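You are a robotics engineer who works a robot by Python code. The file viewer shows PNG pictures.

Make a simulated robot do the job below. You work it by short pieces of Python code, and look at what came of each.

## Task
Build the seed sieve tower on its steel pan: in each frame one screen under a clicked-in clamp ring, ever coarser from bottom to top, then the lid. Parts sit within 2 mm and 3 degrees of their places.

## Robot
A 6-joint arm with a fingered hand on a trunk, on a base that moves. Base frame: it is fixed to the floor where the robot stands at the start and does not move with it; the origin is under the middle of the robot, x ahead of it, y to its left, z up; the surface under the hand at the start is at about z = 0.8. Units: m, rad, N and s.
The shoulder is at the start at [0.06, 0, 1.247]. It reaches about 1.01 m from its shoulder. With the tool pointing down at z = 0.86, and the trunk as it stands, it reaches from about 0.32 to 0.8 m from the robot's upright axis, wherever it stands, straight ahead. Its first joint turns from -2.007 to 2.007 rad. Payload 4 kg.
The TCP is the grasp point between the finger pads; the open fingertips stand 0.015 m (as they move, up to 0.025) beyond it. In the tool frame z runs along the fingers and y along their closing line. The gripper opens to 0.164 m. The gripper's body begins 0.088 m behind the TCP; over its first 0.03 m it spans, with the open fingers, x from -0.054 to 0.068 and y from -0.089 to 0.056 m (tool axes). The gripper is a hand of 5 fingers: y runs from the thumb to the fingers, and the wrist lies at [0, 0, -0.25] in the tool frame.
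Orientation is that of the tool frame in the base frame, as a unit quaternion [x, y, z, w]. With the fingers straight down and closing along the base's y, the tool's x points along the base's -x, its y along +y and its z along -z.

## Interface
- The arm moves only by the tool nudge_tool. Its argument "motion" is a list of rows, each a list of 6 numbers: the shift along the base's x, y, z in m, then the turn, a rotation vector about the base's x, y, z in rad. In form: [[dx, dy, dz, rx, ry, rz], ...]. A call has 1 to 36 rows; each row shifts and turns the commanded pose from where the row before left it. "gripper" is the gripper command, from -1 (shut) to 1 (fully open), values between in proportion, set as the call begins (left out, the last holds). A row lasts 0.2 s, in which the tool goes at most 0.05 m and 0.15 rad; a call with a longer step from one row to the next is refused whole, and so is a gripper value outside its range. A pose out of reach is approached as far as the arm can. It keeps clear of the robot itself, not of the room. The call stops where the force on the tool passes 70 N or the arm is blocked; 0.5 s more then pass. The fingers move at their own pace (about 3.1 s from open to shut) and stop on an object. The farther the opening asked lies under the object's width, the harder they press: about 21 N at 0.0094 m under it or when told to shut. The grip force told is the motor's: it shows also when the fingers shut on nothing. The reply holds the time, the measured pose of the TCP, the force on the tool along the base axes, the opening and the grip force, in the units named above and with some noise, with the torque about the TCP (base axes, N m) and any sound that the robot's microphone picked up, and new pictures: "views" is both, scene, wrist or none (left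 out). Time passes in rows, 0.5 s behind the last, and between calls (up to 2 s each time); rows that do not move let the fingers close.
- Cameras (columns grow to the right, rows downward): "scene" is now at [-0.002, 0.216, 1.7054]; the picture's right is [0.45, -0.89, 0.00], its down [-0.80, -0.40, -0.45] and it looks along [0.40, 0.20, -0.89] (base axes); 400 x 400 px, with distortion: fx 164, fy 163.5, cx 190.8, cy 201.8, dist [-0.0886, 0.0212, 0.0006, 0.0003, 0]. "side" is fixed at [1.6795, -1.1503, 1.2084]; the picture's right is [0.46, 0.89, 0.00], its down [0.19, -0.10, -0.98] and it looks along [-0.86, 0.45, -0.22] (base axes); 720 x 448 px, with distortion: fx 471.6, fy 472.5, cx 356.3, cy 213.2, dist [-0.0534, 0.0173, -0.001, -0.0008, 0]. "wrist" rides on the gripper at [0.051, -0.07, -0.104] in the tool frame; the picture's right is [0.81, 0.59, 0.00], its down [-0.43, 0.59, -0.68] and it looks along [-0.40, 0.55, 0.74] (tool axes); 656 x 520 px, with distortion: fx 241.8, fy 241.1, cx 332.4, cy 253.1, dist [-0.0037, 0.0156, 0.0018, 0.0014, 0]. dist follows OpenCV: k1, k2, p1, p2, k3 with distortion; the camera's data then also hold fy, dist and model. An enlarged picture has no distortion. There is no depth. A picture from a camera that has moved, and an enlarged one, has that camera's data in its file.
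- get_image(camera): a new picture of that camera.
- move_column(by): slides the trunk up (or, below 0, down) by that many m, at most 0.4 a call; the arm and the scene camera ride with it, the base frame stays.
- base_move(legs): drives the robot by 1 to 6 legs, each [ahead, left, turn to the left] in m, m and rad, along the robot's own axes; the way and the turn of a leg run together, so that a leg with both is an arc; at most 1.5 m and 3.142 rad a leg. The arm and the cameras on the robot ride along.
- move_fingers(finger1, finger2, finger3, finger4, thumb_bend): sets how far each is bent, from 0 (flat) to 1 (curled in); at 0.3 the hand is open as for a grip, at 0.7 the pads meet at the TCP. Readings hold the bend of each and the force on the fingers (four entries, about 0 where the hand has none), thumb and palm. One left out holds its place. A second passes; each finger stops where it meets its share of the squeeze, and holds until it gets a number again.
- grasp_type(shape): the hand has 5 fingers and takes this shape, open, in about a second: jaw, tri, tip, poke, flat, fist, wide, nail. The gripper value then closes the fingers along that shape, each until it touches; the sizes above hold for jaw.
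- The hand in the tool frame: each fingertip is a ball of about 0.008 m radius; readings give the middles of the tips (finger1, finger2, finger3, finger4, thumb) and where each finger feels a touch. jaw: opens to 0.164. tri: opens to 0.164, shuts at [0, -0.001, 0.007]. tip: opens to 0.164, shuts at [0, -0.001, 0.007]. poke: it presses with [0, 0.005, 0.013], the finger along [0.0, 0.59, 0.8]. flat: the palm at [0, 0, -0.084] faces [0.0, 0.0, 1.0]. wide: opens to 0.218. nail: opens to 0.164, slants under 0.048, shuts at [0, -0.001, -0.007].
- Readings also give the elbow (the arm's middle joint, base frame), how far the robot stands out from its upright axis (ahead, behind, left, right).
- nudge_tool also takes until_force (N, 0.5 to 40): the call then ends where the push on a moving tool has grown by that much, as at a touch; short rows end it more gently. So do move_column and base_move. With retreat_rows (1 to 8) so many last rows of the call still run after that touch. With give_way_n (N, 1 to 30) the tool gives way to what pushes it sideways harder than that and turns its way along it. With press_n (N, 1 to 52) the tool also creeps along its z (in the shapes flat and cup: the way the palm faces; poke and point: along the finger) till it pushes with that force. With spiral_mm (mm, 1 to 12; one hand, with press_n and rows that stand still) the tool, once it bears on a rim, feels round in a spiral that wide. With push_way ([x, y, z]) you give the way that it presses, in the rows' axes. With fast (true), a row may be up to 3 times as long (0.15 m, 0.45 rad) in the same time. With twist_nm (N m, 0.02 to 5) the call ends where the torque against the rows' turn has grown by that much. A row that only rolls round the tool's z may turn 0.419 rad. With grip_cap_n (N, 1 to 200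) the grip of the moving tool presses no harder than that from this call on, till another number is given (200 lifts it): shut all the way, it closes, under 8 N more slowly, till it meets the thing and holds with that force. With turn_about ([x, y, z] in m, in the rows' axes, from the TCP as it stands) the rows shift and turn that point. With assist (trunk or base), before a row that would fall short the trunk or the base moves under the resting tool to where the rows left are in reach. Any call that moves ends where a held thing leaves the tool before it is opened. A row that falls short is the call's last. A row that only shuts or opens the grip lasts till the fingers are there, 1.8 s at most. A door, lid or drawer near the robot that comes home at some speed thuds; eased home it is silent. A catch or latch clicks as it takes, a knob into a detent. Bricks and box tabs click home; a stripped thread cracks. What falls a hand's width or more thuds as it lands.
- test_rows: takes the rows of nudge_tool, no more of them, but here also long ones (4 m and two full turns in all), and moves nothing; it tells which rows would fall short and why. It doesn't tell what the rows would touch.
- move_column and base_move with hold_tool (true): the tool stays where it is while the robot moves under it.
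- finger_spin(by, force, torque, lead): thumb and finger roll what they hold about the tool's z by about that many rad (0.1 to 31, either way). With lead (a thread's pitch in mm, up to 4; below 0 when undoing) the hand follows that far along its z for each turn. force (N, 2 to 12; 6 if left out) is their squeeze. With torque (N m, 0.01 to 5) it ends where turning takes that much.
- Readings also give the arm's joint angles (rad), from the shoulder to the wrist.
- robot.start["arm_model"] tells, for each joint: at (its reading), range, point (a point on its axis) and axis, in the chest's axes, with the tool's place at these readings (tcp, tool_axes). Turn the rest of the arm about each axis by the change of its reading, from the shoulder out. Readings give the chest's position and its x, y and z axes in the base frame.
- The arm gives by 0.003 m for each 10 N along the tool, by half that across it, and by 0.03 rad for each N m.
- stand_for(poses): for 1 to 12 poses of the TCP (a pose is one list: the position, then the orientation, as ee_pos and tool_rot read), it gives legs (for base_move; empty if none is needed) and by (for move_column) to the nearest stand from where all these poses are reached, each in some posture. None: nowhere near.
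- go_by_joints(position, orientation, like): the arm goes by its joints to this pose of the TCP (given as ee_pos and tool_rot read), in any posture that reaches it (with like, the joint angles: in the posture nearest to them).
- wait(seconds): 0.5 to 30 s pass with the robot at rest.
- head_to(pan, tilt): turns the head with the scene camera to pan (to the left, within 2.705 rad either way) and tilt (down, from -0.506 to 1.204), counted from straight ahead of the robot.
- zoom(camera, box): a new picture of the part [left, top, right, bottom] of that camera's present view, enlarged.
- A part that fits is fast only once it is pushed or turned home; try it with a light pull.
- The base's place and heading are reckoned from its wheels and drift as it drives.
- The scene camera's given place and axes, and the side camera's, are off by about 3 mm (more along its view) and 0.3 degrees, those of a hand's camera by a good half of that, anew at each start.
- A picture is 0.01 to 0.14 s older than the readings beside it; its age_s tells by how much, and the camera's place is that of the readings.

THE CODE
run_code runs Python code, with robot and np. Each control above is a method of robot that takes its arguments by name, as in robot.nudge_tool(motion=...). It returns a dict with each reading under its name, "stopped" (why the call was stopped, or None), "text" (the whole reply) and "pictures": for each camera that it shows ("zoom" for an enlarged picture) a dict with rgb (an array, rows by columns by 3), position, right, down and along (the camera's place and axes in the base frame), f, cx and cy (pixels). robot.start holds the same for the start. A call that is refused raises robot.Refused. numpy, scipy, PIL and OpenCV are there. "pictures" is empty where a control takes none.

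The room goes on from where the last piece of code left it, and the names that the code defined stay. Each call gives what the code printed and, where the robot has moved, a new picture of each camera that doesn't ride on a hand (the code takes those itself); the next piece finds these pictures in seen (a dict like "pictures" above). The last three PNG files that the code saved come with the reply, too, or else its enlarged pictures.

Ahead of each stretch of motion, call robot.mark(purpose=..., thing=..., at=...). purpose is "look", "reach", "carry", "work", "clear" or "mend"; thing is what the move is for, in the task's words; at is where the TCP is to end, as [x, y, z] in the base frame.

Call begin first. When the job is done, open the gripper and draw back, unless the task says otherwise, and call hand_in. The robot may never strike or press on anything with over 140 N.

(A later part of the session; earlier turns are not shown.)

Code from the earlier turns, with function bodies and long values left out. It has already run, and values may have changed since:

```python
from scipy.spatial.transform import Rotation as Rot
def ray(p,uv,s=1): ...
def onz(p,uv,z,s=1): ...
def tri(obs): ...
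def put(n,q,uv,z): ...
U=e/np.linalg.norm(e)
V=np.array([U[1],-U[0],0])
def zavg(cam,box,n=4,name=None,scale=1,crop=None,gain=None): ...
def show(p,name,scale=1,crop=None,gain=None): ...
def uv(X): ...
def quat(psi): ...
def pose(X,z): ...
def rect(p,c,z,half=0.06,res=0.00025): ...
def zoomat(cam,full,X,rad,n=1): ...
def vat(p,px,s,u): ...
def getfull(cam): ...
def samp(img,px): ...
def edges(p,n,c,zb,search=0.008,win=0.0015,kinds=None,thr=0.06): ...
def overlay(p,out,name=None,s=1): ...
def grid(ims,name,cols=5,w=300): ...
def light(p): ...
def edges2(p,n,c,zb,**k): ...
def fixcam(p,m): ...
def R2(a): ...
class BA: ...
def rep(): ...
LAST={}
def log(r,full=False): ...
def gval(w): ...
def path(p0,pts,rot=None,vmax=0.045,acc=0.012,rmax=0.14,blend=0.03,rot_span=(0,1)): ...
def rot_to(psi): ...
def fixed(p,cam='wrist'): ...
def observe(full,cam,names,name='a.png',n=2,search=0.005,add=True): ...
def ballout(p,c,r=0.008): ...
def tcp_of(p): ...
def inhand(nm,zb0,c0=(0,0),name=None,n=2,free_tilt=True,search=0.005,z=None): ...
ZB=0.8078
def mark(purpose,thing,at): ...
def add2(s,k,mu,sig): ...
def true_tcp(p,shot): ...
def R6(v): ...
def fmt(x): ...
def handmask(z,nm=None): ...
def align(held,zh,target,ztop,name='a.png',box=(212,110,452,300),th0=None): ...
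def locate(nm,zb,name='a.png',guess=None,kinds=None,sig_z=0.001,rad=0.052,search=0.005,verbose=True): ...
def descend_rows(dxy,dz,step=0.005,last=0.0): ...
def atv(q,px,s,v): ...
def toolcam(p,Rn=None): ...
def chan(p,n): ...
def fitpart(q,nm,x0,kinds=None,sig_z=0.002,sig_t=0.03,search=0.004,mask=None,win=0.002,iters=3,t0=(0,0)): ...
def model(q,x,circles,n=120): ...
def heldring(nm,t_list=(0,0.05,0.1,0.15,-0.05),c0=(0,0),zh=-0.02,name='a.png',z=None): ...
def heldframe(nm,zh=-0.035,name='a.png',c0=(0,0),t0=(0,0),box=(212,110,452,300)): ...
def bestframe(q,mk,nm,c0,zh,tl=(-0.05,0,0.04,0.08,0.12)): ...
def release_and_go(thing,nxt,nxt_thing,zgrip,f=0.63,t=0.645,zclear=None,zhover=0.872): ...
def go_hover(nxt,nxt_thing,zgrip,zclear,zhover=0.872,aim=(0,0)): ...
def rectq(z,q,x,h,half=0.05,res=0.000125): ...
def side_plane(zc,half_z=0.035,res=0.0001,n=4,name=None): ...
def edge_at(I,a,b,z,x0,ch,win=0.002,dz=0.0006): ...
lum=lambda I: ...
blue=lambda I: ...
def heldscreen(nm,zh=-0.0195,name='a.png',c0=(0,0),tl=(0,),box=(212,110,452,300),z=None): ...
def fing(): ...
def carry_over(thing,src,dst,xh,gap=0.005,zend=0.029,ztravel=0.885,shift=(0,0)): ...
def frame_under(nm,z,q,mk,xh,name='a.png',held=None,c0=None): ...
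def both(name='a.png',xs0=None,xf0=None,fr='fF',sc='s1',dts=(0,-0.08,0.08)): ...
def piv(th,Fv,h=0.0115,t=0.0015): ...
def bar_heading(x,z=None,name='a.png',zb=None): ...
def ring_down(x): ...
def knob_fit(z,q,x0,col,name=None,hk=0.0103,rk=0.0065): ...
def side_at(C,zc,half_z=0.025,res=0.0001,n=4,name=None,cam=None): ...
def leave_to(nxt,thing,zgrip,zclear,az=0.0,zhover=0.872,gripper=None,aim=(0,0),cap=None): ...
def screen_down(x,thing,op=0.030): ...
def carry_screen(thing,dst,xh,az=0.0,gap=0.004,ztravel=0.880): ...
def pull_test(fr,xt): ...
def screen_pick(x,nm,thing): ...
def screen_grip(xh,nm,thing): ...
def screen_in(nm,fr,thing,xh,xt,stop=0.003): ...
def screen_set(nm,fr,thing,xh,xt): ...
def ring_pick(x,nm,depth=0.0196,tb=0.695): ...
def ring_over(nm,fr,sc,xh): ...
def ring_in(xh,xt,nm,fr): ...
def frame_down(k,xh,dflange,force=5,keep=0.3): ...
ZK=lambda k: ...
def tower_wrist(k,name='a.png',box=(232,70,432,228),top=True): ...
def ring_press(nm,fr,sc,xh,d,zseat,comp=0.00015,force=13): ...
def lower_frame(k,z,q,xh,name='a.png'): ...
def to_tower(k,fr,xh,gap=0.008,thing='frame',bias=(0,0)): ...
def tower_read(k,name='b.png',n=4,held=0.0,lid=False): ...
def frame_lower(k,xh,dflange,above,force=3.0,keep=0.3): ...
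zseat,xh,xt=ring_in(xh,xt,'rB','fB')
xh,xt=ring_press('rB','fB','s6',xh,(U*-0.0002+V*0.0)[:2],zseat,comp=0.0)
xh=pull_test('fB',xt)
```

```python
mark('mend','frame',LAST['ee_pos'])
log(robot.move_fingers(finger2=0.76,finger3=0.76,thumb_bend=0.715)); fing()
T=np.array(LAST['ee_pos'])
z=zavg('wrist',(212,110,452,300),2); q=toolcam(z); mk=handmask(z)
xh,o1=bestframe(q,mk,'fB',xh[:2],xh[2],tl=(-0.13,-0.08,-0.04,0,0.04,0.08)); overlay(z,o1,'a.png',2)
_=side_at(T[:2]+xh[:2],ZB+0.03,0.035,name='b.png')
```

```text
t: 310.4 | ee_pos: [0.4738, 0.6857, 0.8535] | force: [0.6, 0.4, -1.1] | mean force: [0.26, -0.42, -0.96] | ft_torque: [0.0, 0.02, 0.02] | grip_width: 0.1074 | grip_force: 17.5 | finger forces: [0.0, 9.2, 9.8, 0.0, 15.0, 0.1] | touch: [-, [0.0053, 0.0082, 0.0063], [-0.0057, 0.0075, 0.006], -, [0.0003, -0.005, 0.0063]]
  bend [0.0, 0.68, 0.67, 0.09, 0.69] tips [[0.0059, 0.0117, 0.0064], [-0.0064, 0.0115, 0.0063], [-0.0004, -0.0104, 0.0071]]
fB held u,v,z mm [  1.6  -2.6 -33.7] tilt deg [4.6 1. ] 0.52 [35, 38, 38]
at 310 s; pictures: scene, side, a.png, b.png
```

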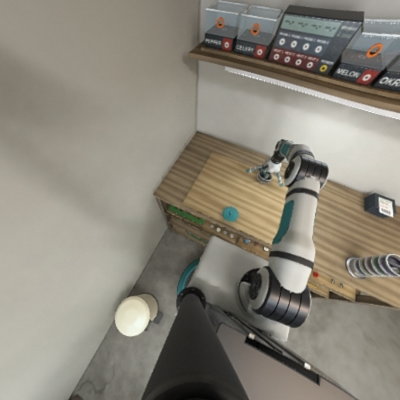

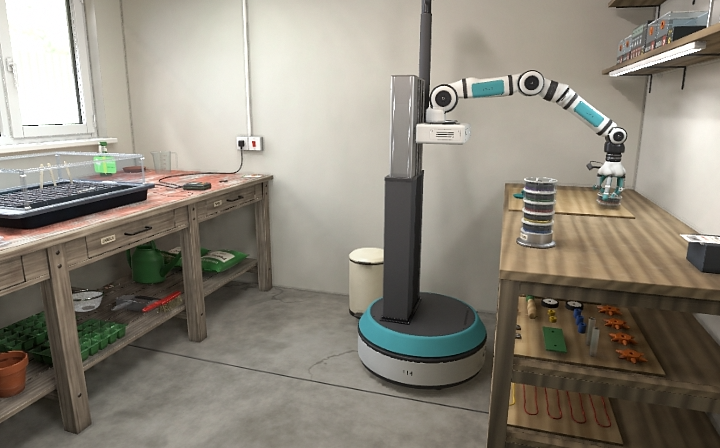

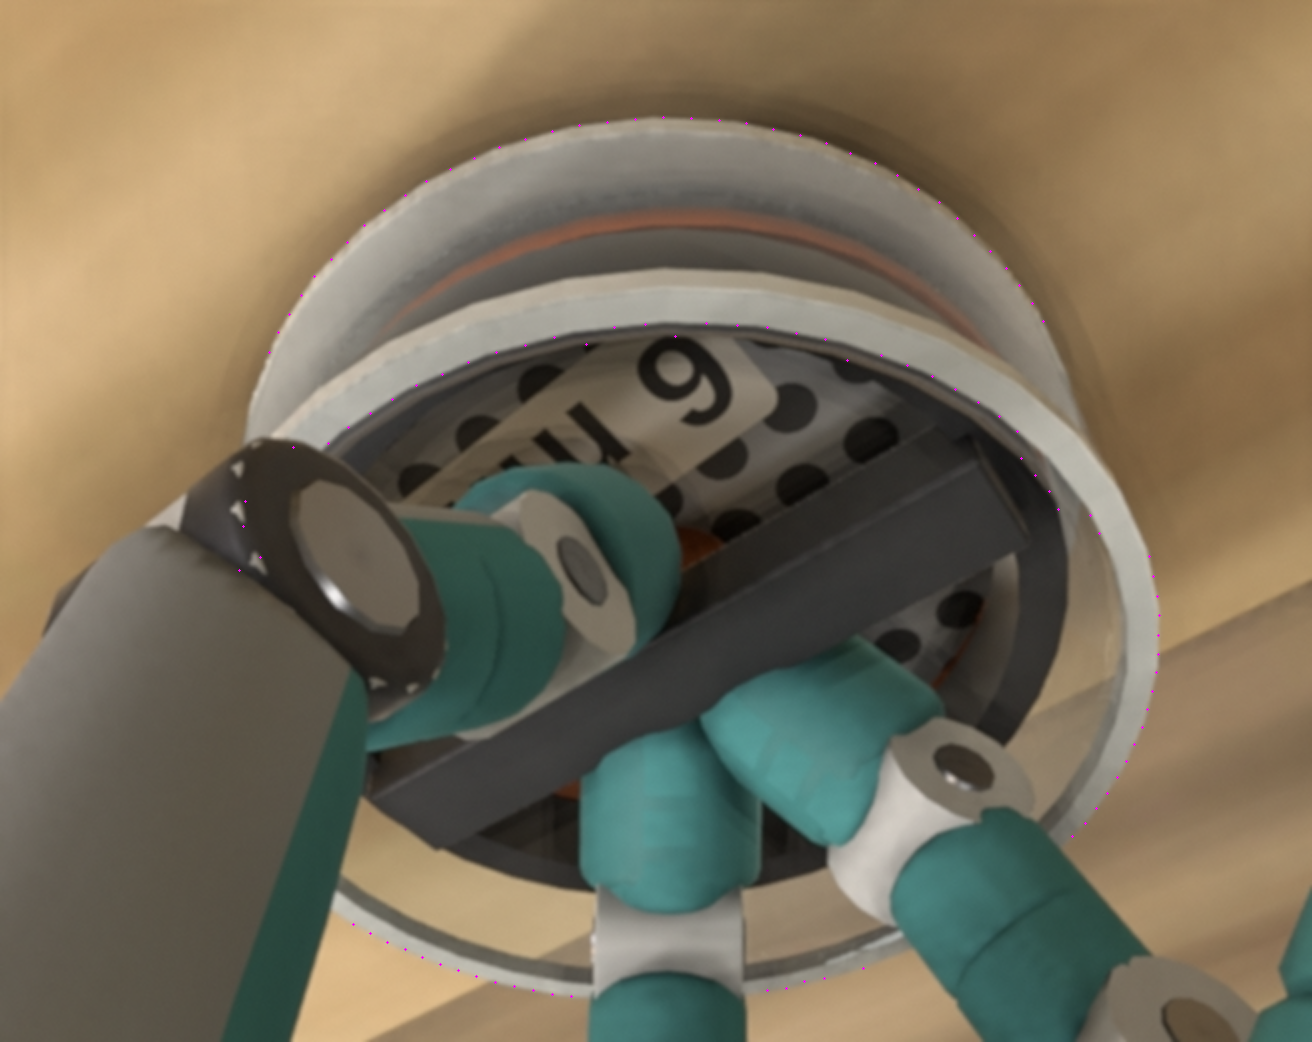

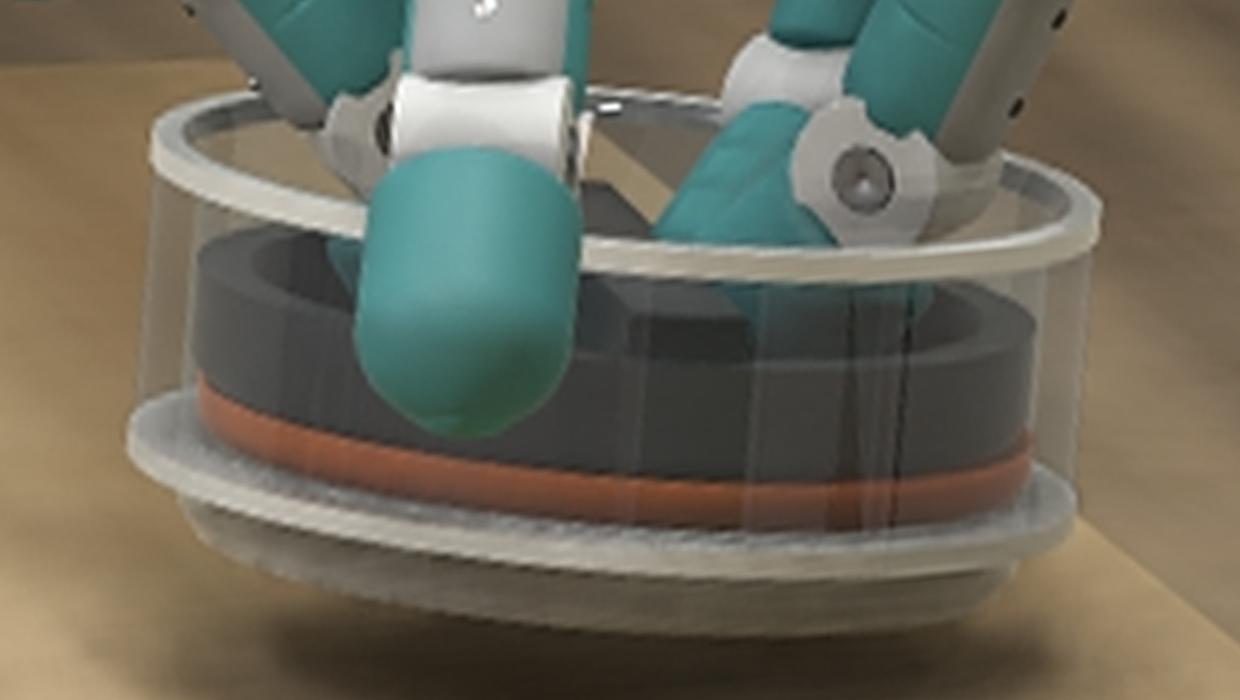

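```python
xh,xt=to_tower(6,'fB',xh,gap=0.009,bias=(V*0.0003)[:2])
print(LAST['stopped'])
```

```text
24 every row is in reach
t: 315.7 | ee_pos: [0.7026, 0.0046, 1.0391] | force: [0.1, 0.1, -1.1] | ft_torque: [-0.02, -0.03, 0.01] | grip_width: 0.1075 | grip_force: 16.4 | finger forces: [0.0, 9.6, 9.8, 0.0, 15.0, 0.1] | touch: [-, [0.0055, 0.0087, 0.0063], [-0.0041, 0.0086, 0.0063], -, [-0.0007, -0.0045, 0.0077]] | joints allow a turn about the tool's z of: [4.014, -1.92]
  bend [0.0, 0.67, 0.67, 0.09, 0.69] tips [[0.0067, 0.0128, 0.0062], [-0.0064, 0.0115, 0.0063], [-0.0002, -0.0103, 0.0057]]
fB held u,v,z mm [  1.9  -2.5 -33.6] tilt deg [5.3 1.7] 0.53 [17, 37, 38]
   u,v,z mm [  3.8  -2.1 -80.9] tilt deg [-0.1 -0. ] 0.97 [34, 32] d uv mm [2.  0.4] gap 9.3
   u,v,z mm [  3.8  -2.1 -80.9] tilt deg [-0.1 -0. ] 0.97 [34, 32] d uv mm [2.  0.4] gap 9.3
   u,v,z mm [  3.8  -2.1 -80.9] tilt deg [-0.1 -0. ] 0.97 [34, 32] d uv mm [2.  0.4] gap 9.3
pan at -0.95 width 94.2
level 1 frame -0.35 (w 83.9)  screen +0.50 (w 83.4)  screen in frame +0.85
level 2 frame +0.05 (w 83.7)  screen +0.20 (w 83.4)  screen in frame +0.15
level 3 frame -0.10 (w 84.0)  screen +1.30 (w 83.2)  screen in frame +1.40
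level 4 frame -0.65 (w 84.5)  screen +0.85 (w 83.3)  screen in frame +1.50
level 5 frame -1.50 (w 85.2)  screen -2.85 (w 83.1)  screen in frame -1.35
level 6 frame +0.20 (w 85.2)  screen -0.45 (w 80.3)  screen in frame -0.65
None
at 316 s; pictures: scene, side, a.png, b.png
```

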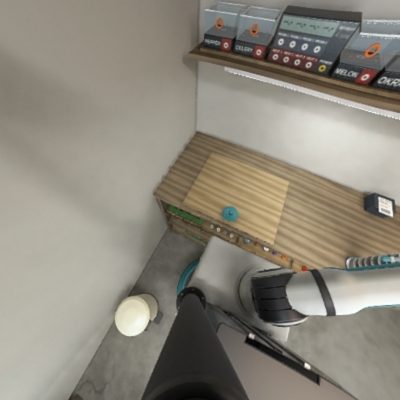

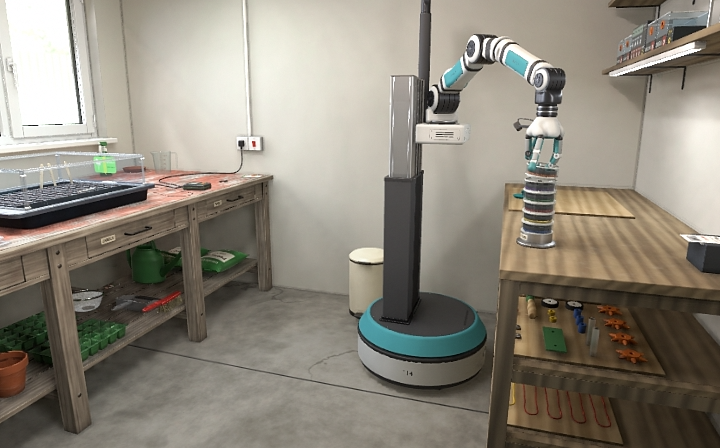

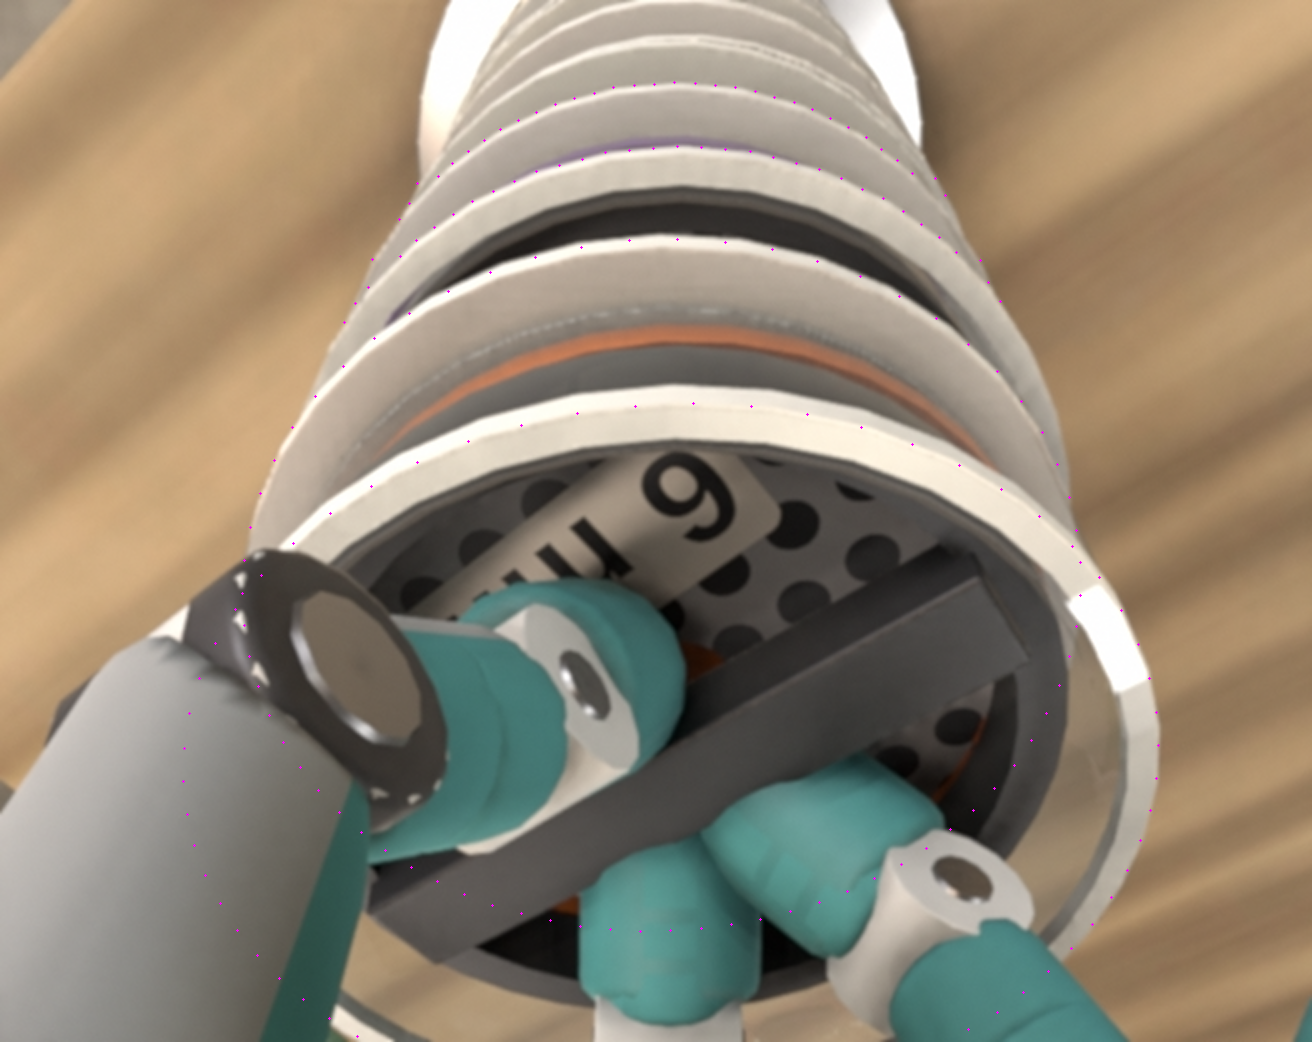

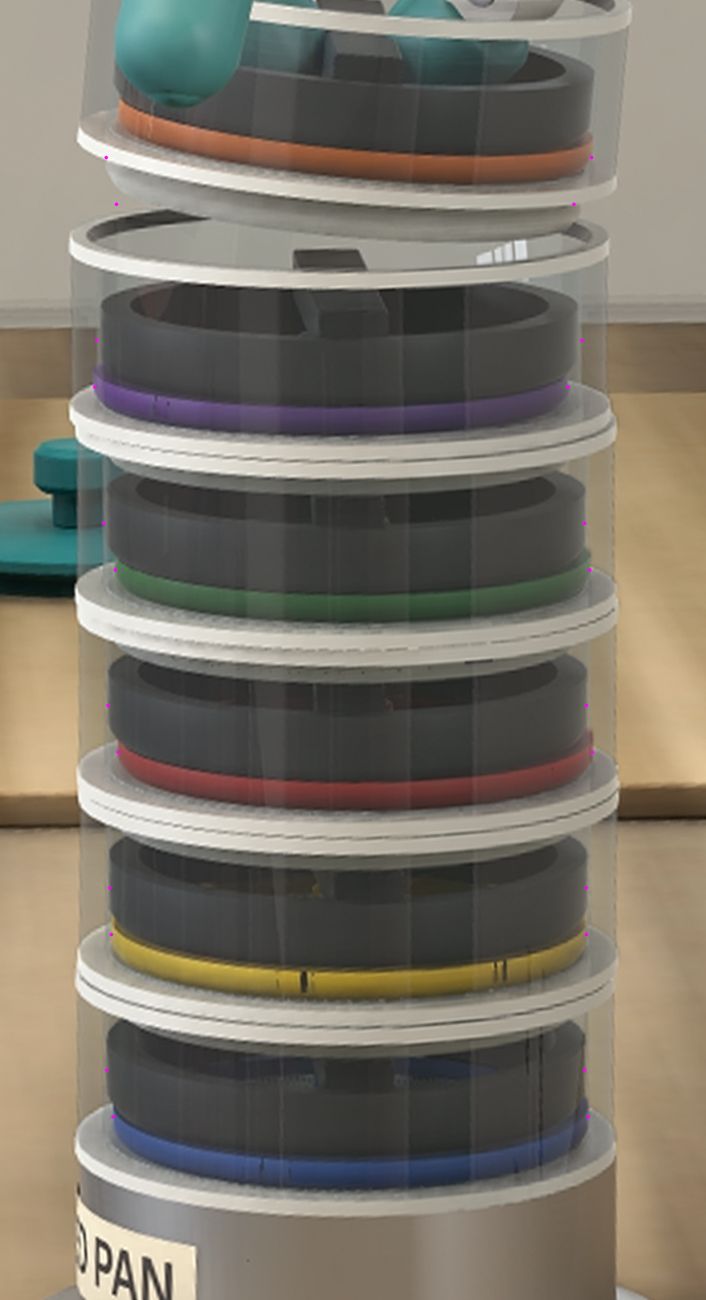

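```python
cs=tower_wrist(5,box=(212,50,452,240))
T=np.array(LAST['ee_pos'])
fl=xh[:3]+Rot.from_rotvec([xh[3],xh[4],0]).apply([0,0,0.0065])
lat=(0.81*U+0.59*V)[:2]
for j,c in enumerate(cs): print(j,np.round(1000*np.array([(c-T[:2])@U[:2],(c-T[:2])@V[:2],(c-T[:2])@lat]),2))
print('held flange',np.round(1000*np.array([fl[:2]@U[:2],fl[:2]@V[:2],fl[:2]@lat]),2))
I,a,b,e=side_plane(1.005,0.03,name='b.png',n=4)
print(I.shape,a[0],a[-1],b[0],b[-1])
```

```text
flange 1 [0. 0.] lateral 0.0 lat dir uv [0.84 0.55] 56 1.31
rim 1 [ 1.92 -2.99] lateral -0.02 lat dir uv [0.84 0.55] 49 0.57
rim 2 [ 2.34 -2.75] lateral 0.47 lat dir uv [0.84 0.54] 53 0.47
rim 3 [ 2.3  -2.86] lateral 0.38 lat dir uv [0.84 0.54] 55 0.56
rim 4 [ 1.39 -3.83] lateral -0.97 lat dir uv [0.83 0.56] 55 0.96
rim 5 [ 1.65 -4.14] lateral -0.93 lat dir uv [0.83 0.56] 54 0.52
0 [2.2  1.91 2.91]
1 [ 4.12 -1.08  2.7 ]
2 [ 4.53 -0.84  3.18]
3 [ 4.5  -0.95  3.09]
4 [ 3.59 -1.92  1.78]
5 [ 3.85 -2.23  1.8 ]
held flange [ 1.67 -1.88  0.25]
(600, 1240, 3) -0.06195 0.06195000000000355 1.0349499999999998 0.97505
at 316 s; pictures: a.png, b.png
```

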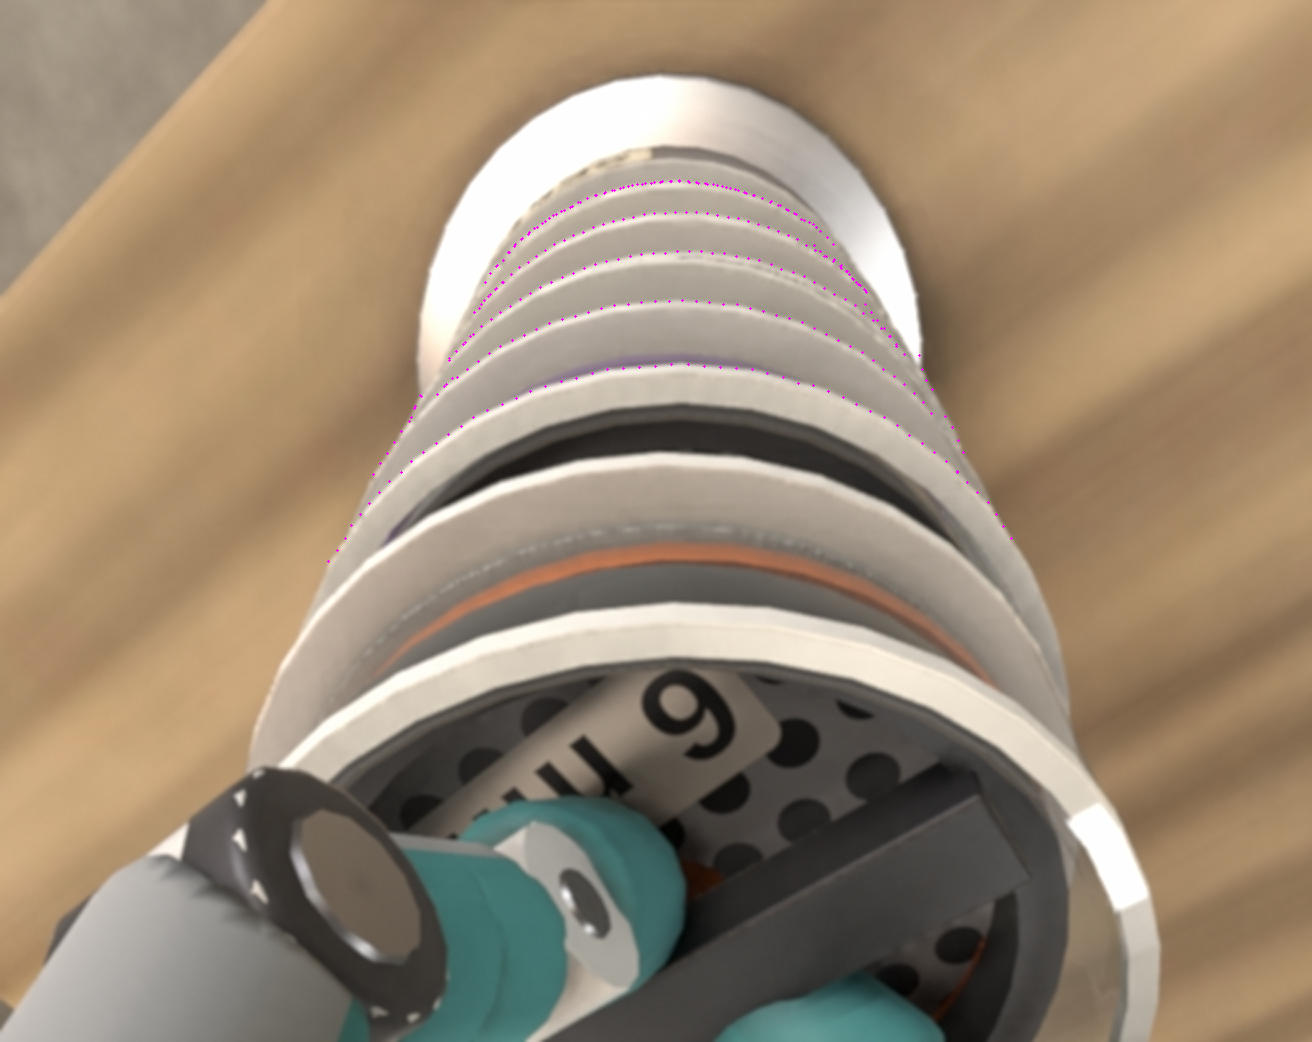

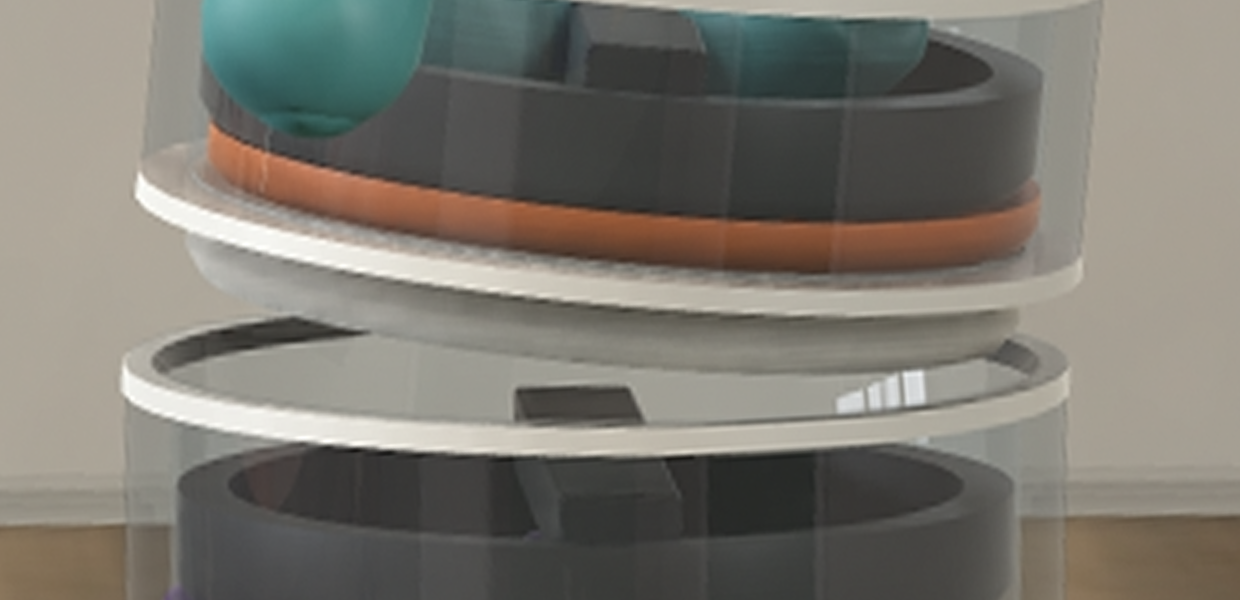

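```python
xh_l=xh.copy(); xh_l[3:]=(np.radians(5.2)*U+np.radians(1.35)*V)[:2]
frame_lower(6,xh_l,(U*0.0030+V*0.0)[:2],above=0.0018)
print(LAST['stopped'],LAST['tool_rot'])
I,a,b=tower_read(6,held=0.0015,name=None)
I,a,b,e=side_plane(1.005,0.03,name='b.png',n=4)
cs=tower_wrist(6,box=(212,50,452,240))
```

```text
t: 317.9 | ee_pos: [0.6972, 0.0071, 1.0259] | force: [0.3, -0.5, -1.8] | ft_torque: [-0.01, 0.01, -0.01] | grip_width: 0.1075 | grip_force: 17.0 | finger forces: [0.1, 9.5, 9.6, 0.0, 15.2, 0.1] | touch: [-, [0.0051, 0.0088, 0.0058], [-0.0054, 0.0079, 0.0055], -, [0.0003, -0.0047, 0.0078]] | joints allow a turn about the tool's z of: [4.014, -1.92]
  bend [0.0, 0.67, 0.67, 0.09, 0.69] tips [[0.0067, 0.0128, 0.0062], [-0.0064, 0.0115, 0.0063], [-0.0002, -0.0103, 0.0057]]
seat z 1.0239
None [0.382, 0.923, 0.033, 0.025]
pan at -0.95 width 94.2
level 1 frame -0.35 (w 83.9)  screen +0.50 (w 83.4)  screen in frame +0.85
level 2 frame +0.05 (w 83.7)  screen +0.20 (w 83.4)  screen in frame +0.15
level 3 frame -0.10 (w 84.0)  screen +1.30 (w 83.2)  screen in frame +1.40
level 4 frame -0.65 (w 84.5)  screen +0.90 (w 83.4)  screen in frame +1.55
level 5 frame -0.90 (w 84.2)  screen -2.80 (w 83.2)  screen in frame -1.90
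level 6 frame -0.50 (w 83.8)  screen +0.55 (w 83.1)  screen in frame +1.05
flange 1 [0. 0.] lateral 0.0 lat dir uv [0.84 0.55] 54 0.78
rim 1 [-0.09 -0.09] lateral -0.12 lat dir uv [0.84 0.55] 55 0.51
rim 2 [0.52 0.32] lateral 0.61 lat dir uv [0.84 0.54] 59 0.52
rim 3 [0.45 0.24] lateral 0.51 lat dir uv [0.84 0.54] 60 0.49
rim 4 [-0.65 -0.4 ] lateral -0.76 lat dir uv [0.83 0.56] 60 0.97
rim 5 [-0.24 -0.97] lateral -0.74 lat dir uv [0.83 0.56] 60 0.49
rim 6 [1.49 0.78] lateral 1.67 lat dir uv [0.85 0.53] 61 0.53
at 318 s; pictures: scene, side, b.png, a.png
```

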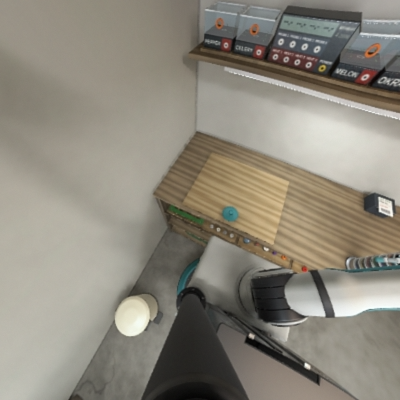

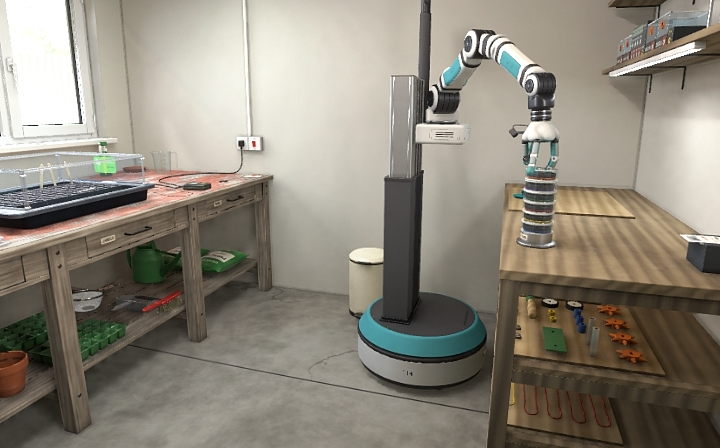

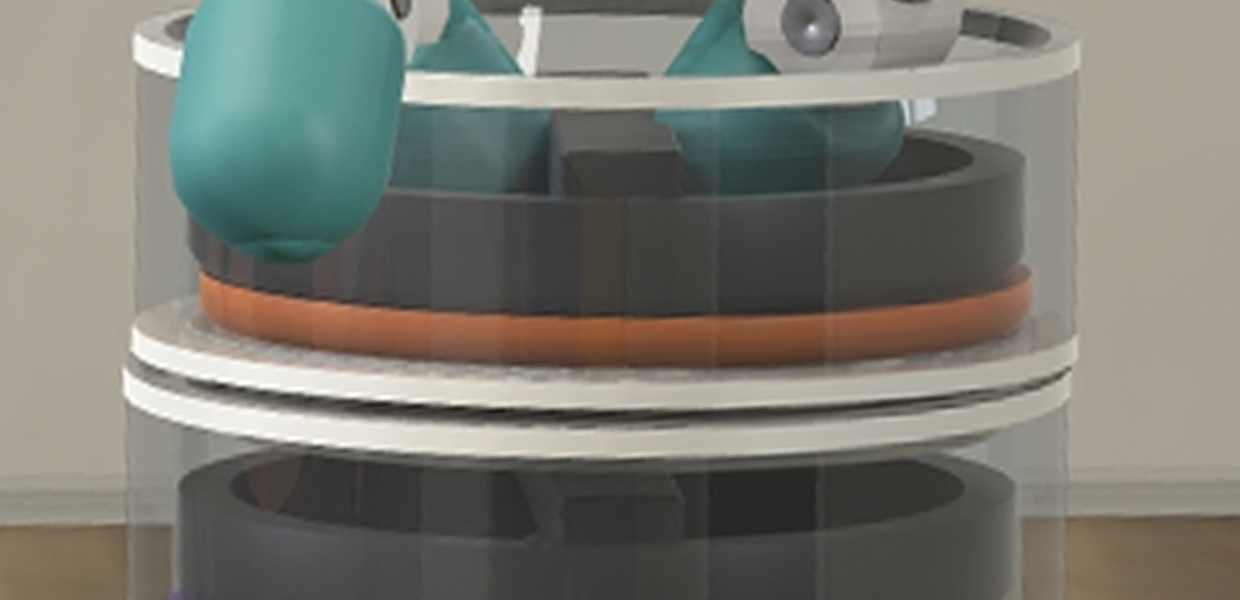

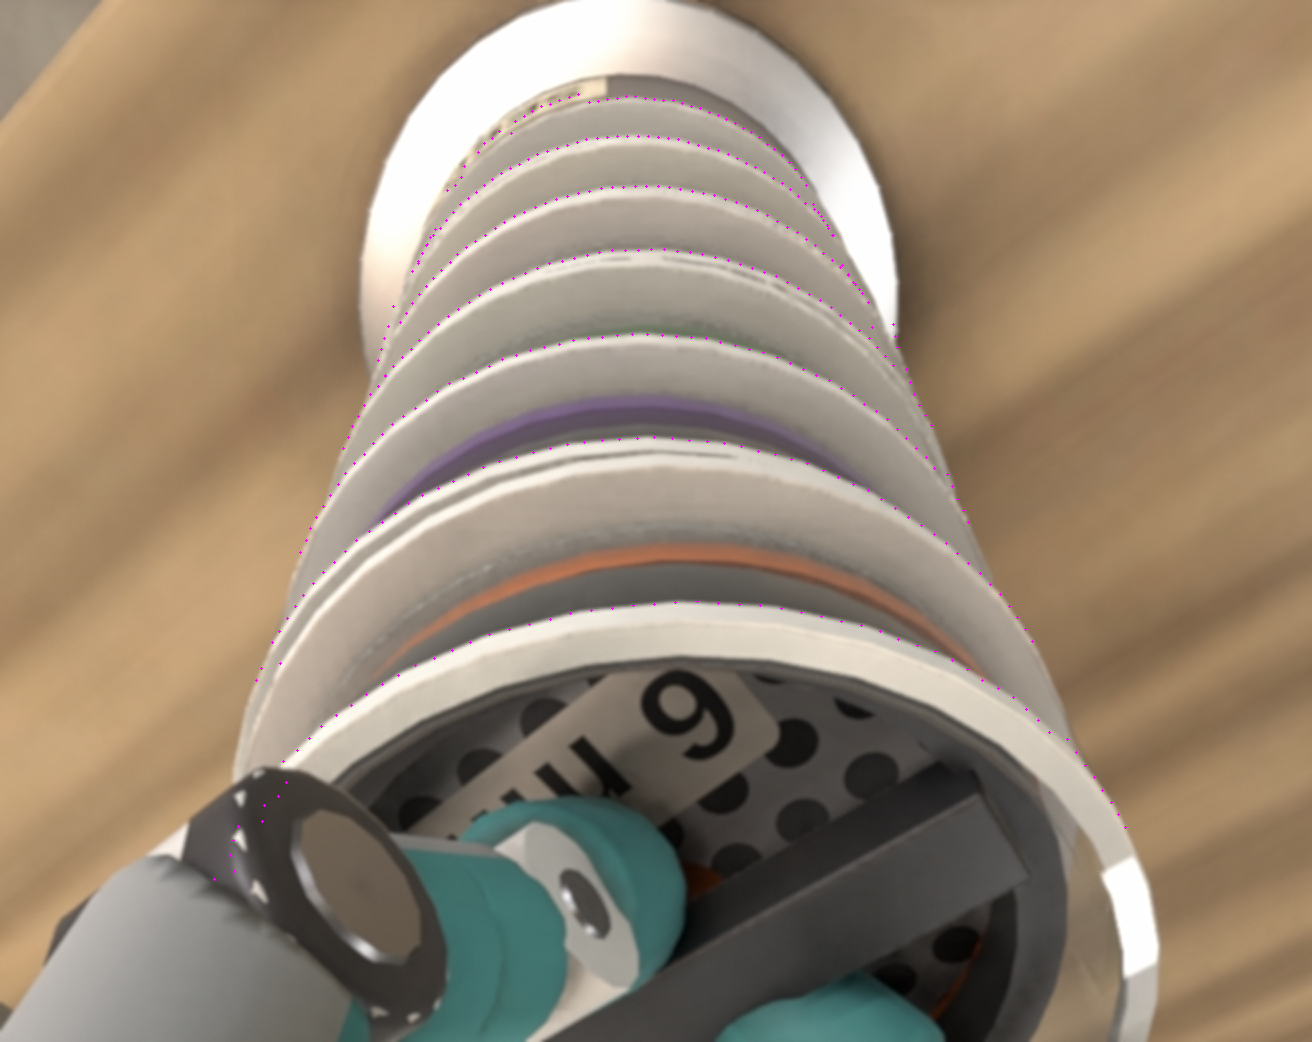

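```python
T=np.array(LAST['ee_pos']); dd=V*0.0016-U*0.0005
mark('carry','frame',T+dd+[0,0,-0.001])
log(robot.nudge_tool(motion=[R6(dd*0.5+[0,0,-0.0003]),R6(dd*0.5+[0,0,-0.0005])])); fing()
def joint_read(k,name='b.png',n=4,held=0.0):
    """V offsets of each rim and flange against the pan, by the white bands' outer edges"""
    I,a,b=tower_read(k,held=held,name=None,n=n)
    return I,a,b
I,a,b=tower_read(6,held=0.0005,name=None)
I,a,b,e=side_plane(0.990,0.045,name='b.png',n=4)
cs=tower_wrist(6,box=(212,50,452,240))
```

```text
t: 318.7 | ee_pos: [0.6993, 0.0085, 1.026] | force: [-0.7, -0.4, 0.0] | ft_torque: [-0.02, -0.02, -0.04] | grip_width: 0.1084 | grip_force: 12.1 | finger forces: [0.0, 6.2, 6.2, 0.0, 12.1, 0.1] | touch: [-, [0.0044, 0.0091, 0.0052], [-0.0058, 0.0087, 0.0058], -, [0.0005, -0.003, 0.0042]] | joints allow a turn about the tool's z of: [4.014, -1.92]
  bend [0.0, 0.69, 0.68, 0.09, 0.68] tips [[0.0054, 0.0124, 0.0048], [-0.006, 0.0108, 0.0065], [-0.0002, -0.0047, 0.0043]]
pan at -0.95 width 94.2
level 1 frame -0.35 (w 83.9)  screen +0.50 (w 83.4)  screen in frame +0.85
level 2 frame +0.05 (w 83.7)  screen +0.20 (w 83.4)  screen in frame +0.15
level 3 frame +0.20 (w 83.8)  screen +1.55 (w 83.3)  screen in frame +1.35
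level 4 frame -0.10 (w 84.6)  screen +1.45 (w 83.3)  screen in frame +1.55
level 5 frame -0.05 (w 84.1)  screen -1.70 (w 83.2)  screen in frame -1.65
level 6 frame -0.50 (w 83.6)  screen +0.45 (w 83.1)  screen in frame +0.95
flange 1 [0. 0.] lateral 0.0 lat dir uv [0.83 0.56] 48 0.52
rim 1 [-0.02 -0.18] lateral -0.11 lat dir uv [0.83 0.56] 52 0.53
rim 2 [0.6  0.19] lateral 0.6 lat dir uv [0.83 0.56] 59 0.48
rim 3 [0.74 0.22] lateral 0.74 lat dir uv [0.83 0.56] 60 0.5
rim 4 [0.4  0.19] lateral 0.44 lat dir uv [0.83 0.56] 60 0.84
rim 5 [ 0.95 -0.36] lateral 0.59 lat dir uv [0.83 0.56] 59 0.37
rim 6 [ 0.95 -0.39] lateral 0.57 lat dir uv [0.83 0.56] 59 0.11
at 319 s; pictures: scene, side, b.png, a.png
```

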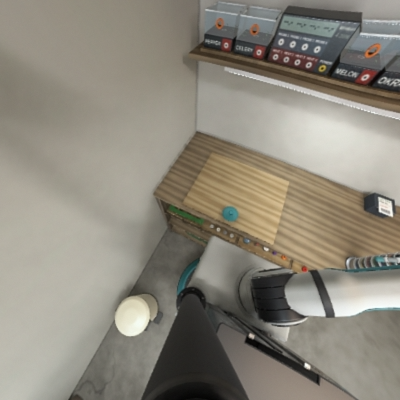

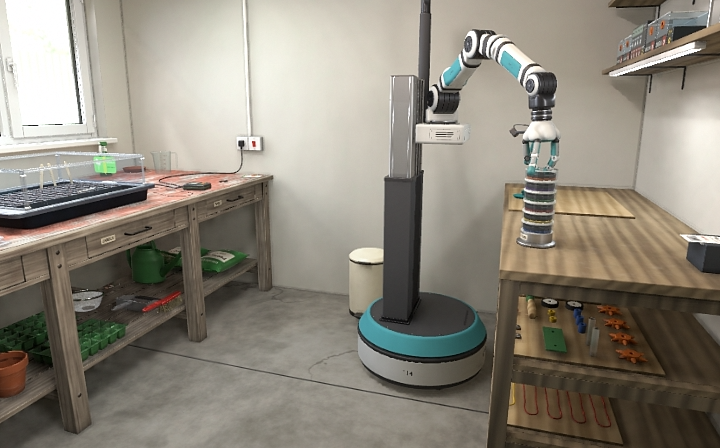

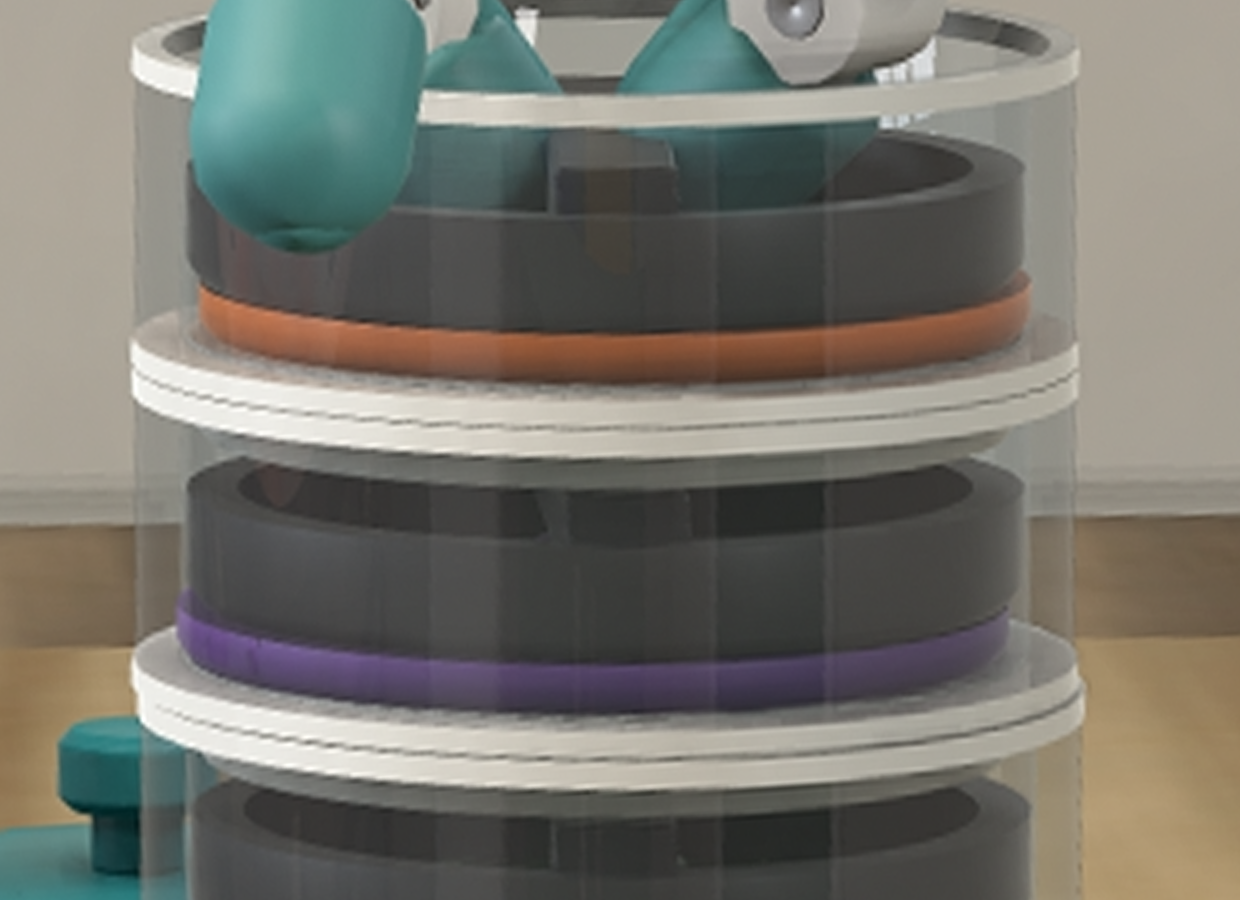

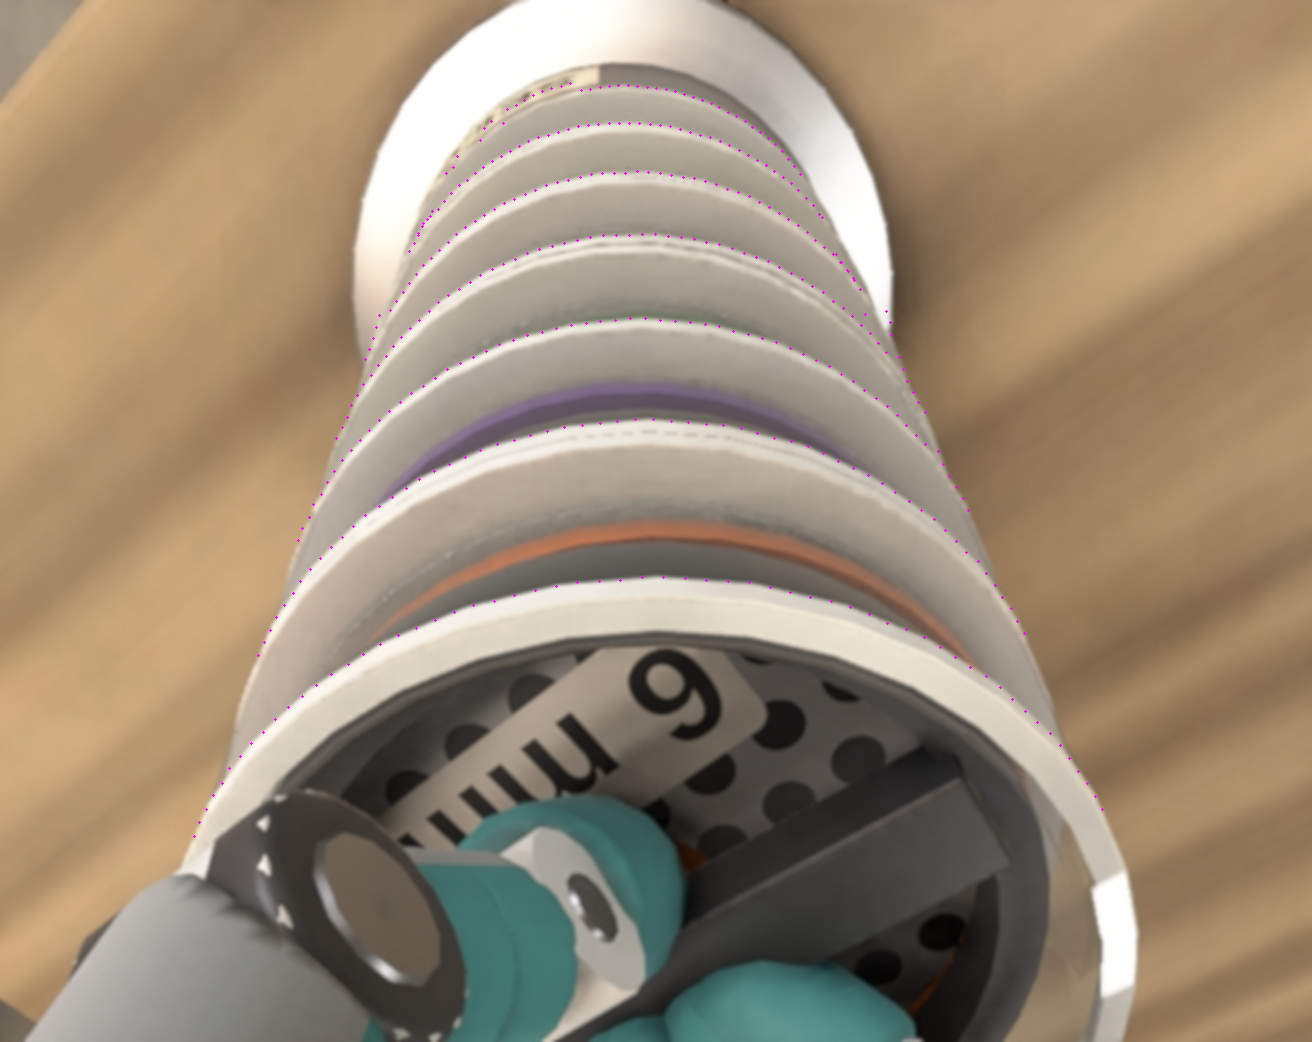

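```python
I,a,b,e=side_plane(1.03,0.035,name='b.png',n=4)
z=zavg('wrist',(212,110,452,300),2,name='a.png',scale=2)
print({k:z[k] for k in ('age_s',) if k in z})
r=robot.get_image(camera='wrist'); print(r['text'][:900])
```

```text
{'age_s': 0.017}
taken
at 319 s; pictures: b.png, a.png
```

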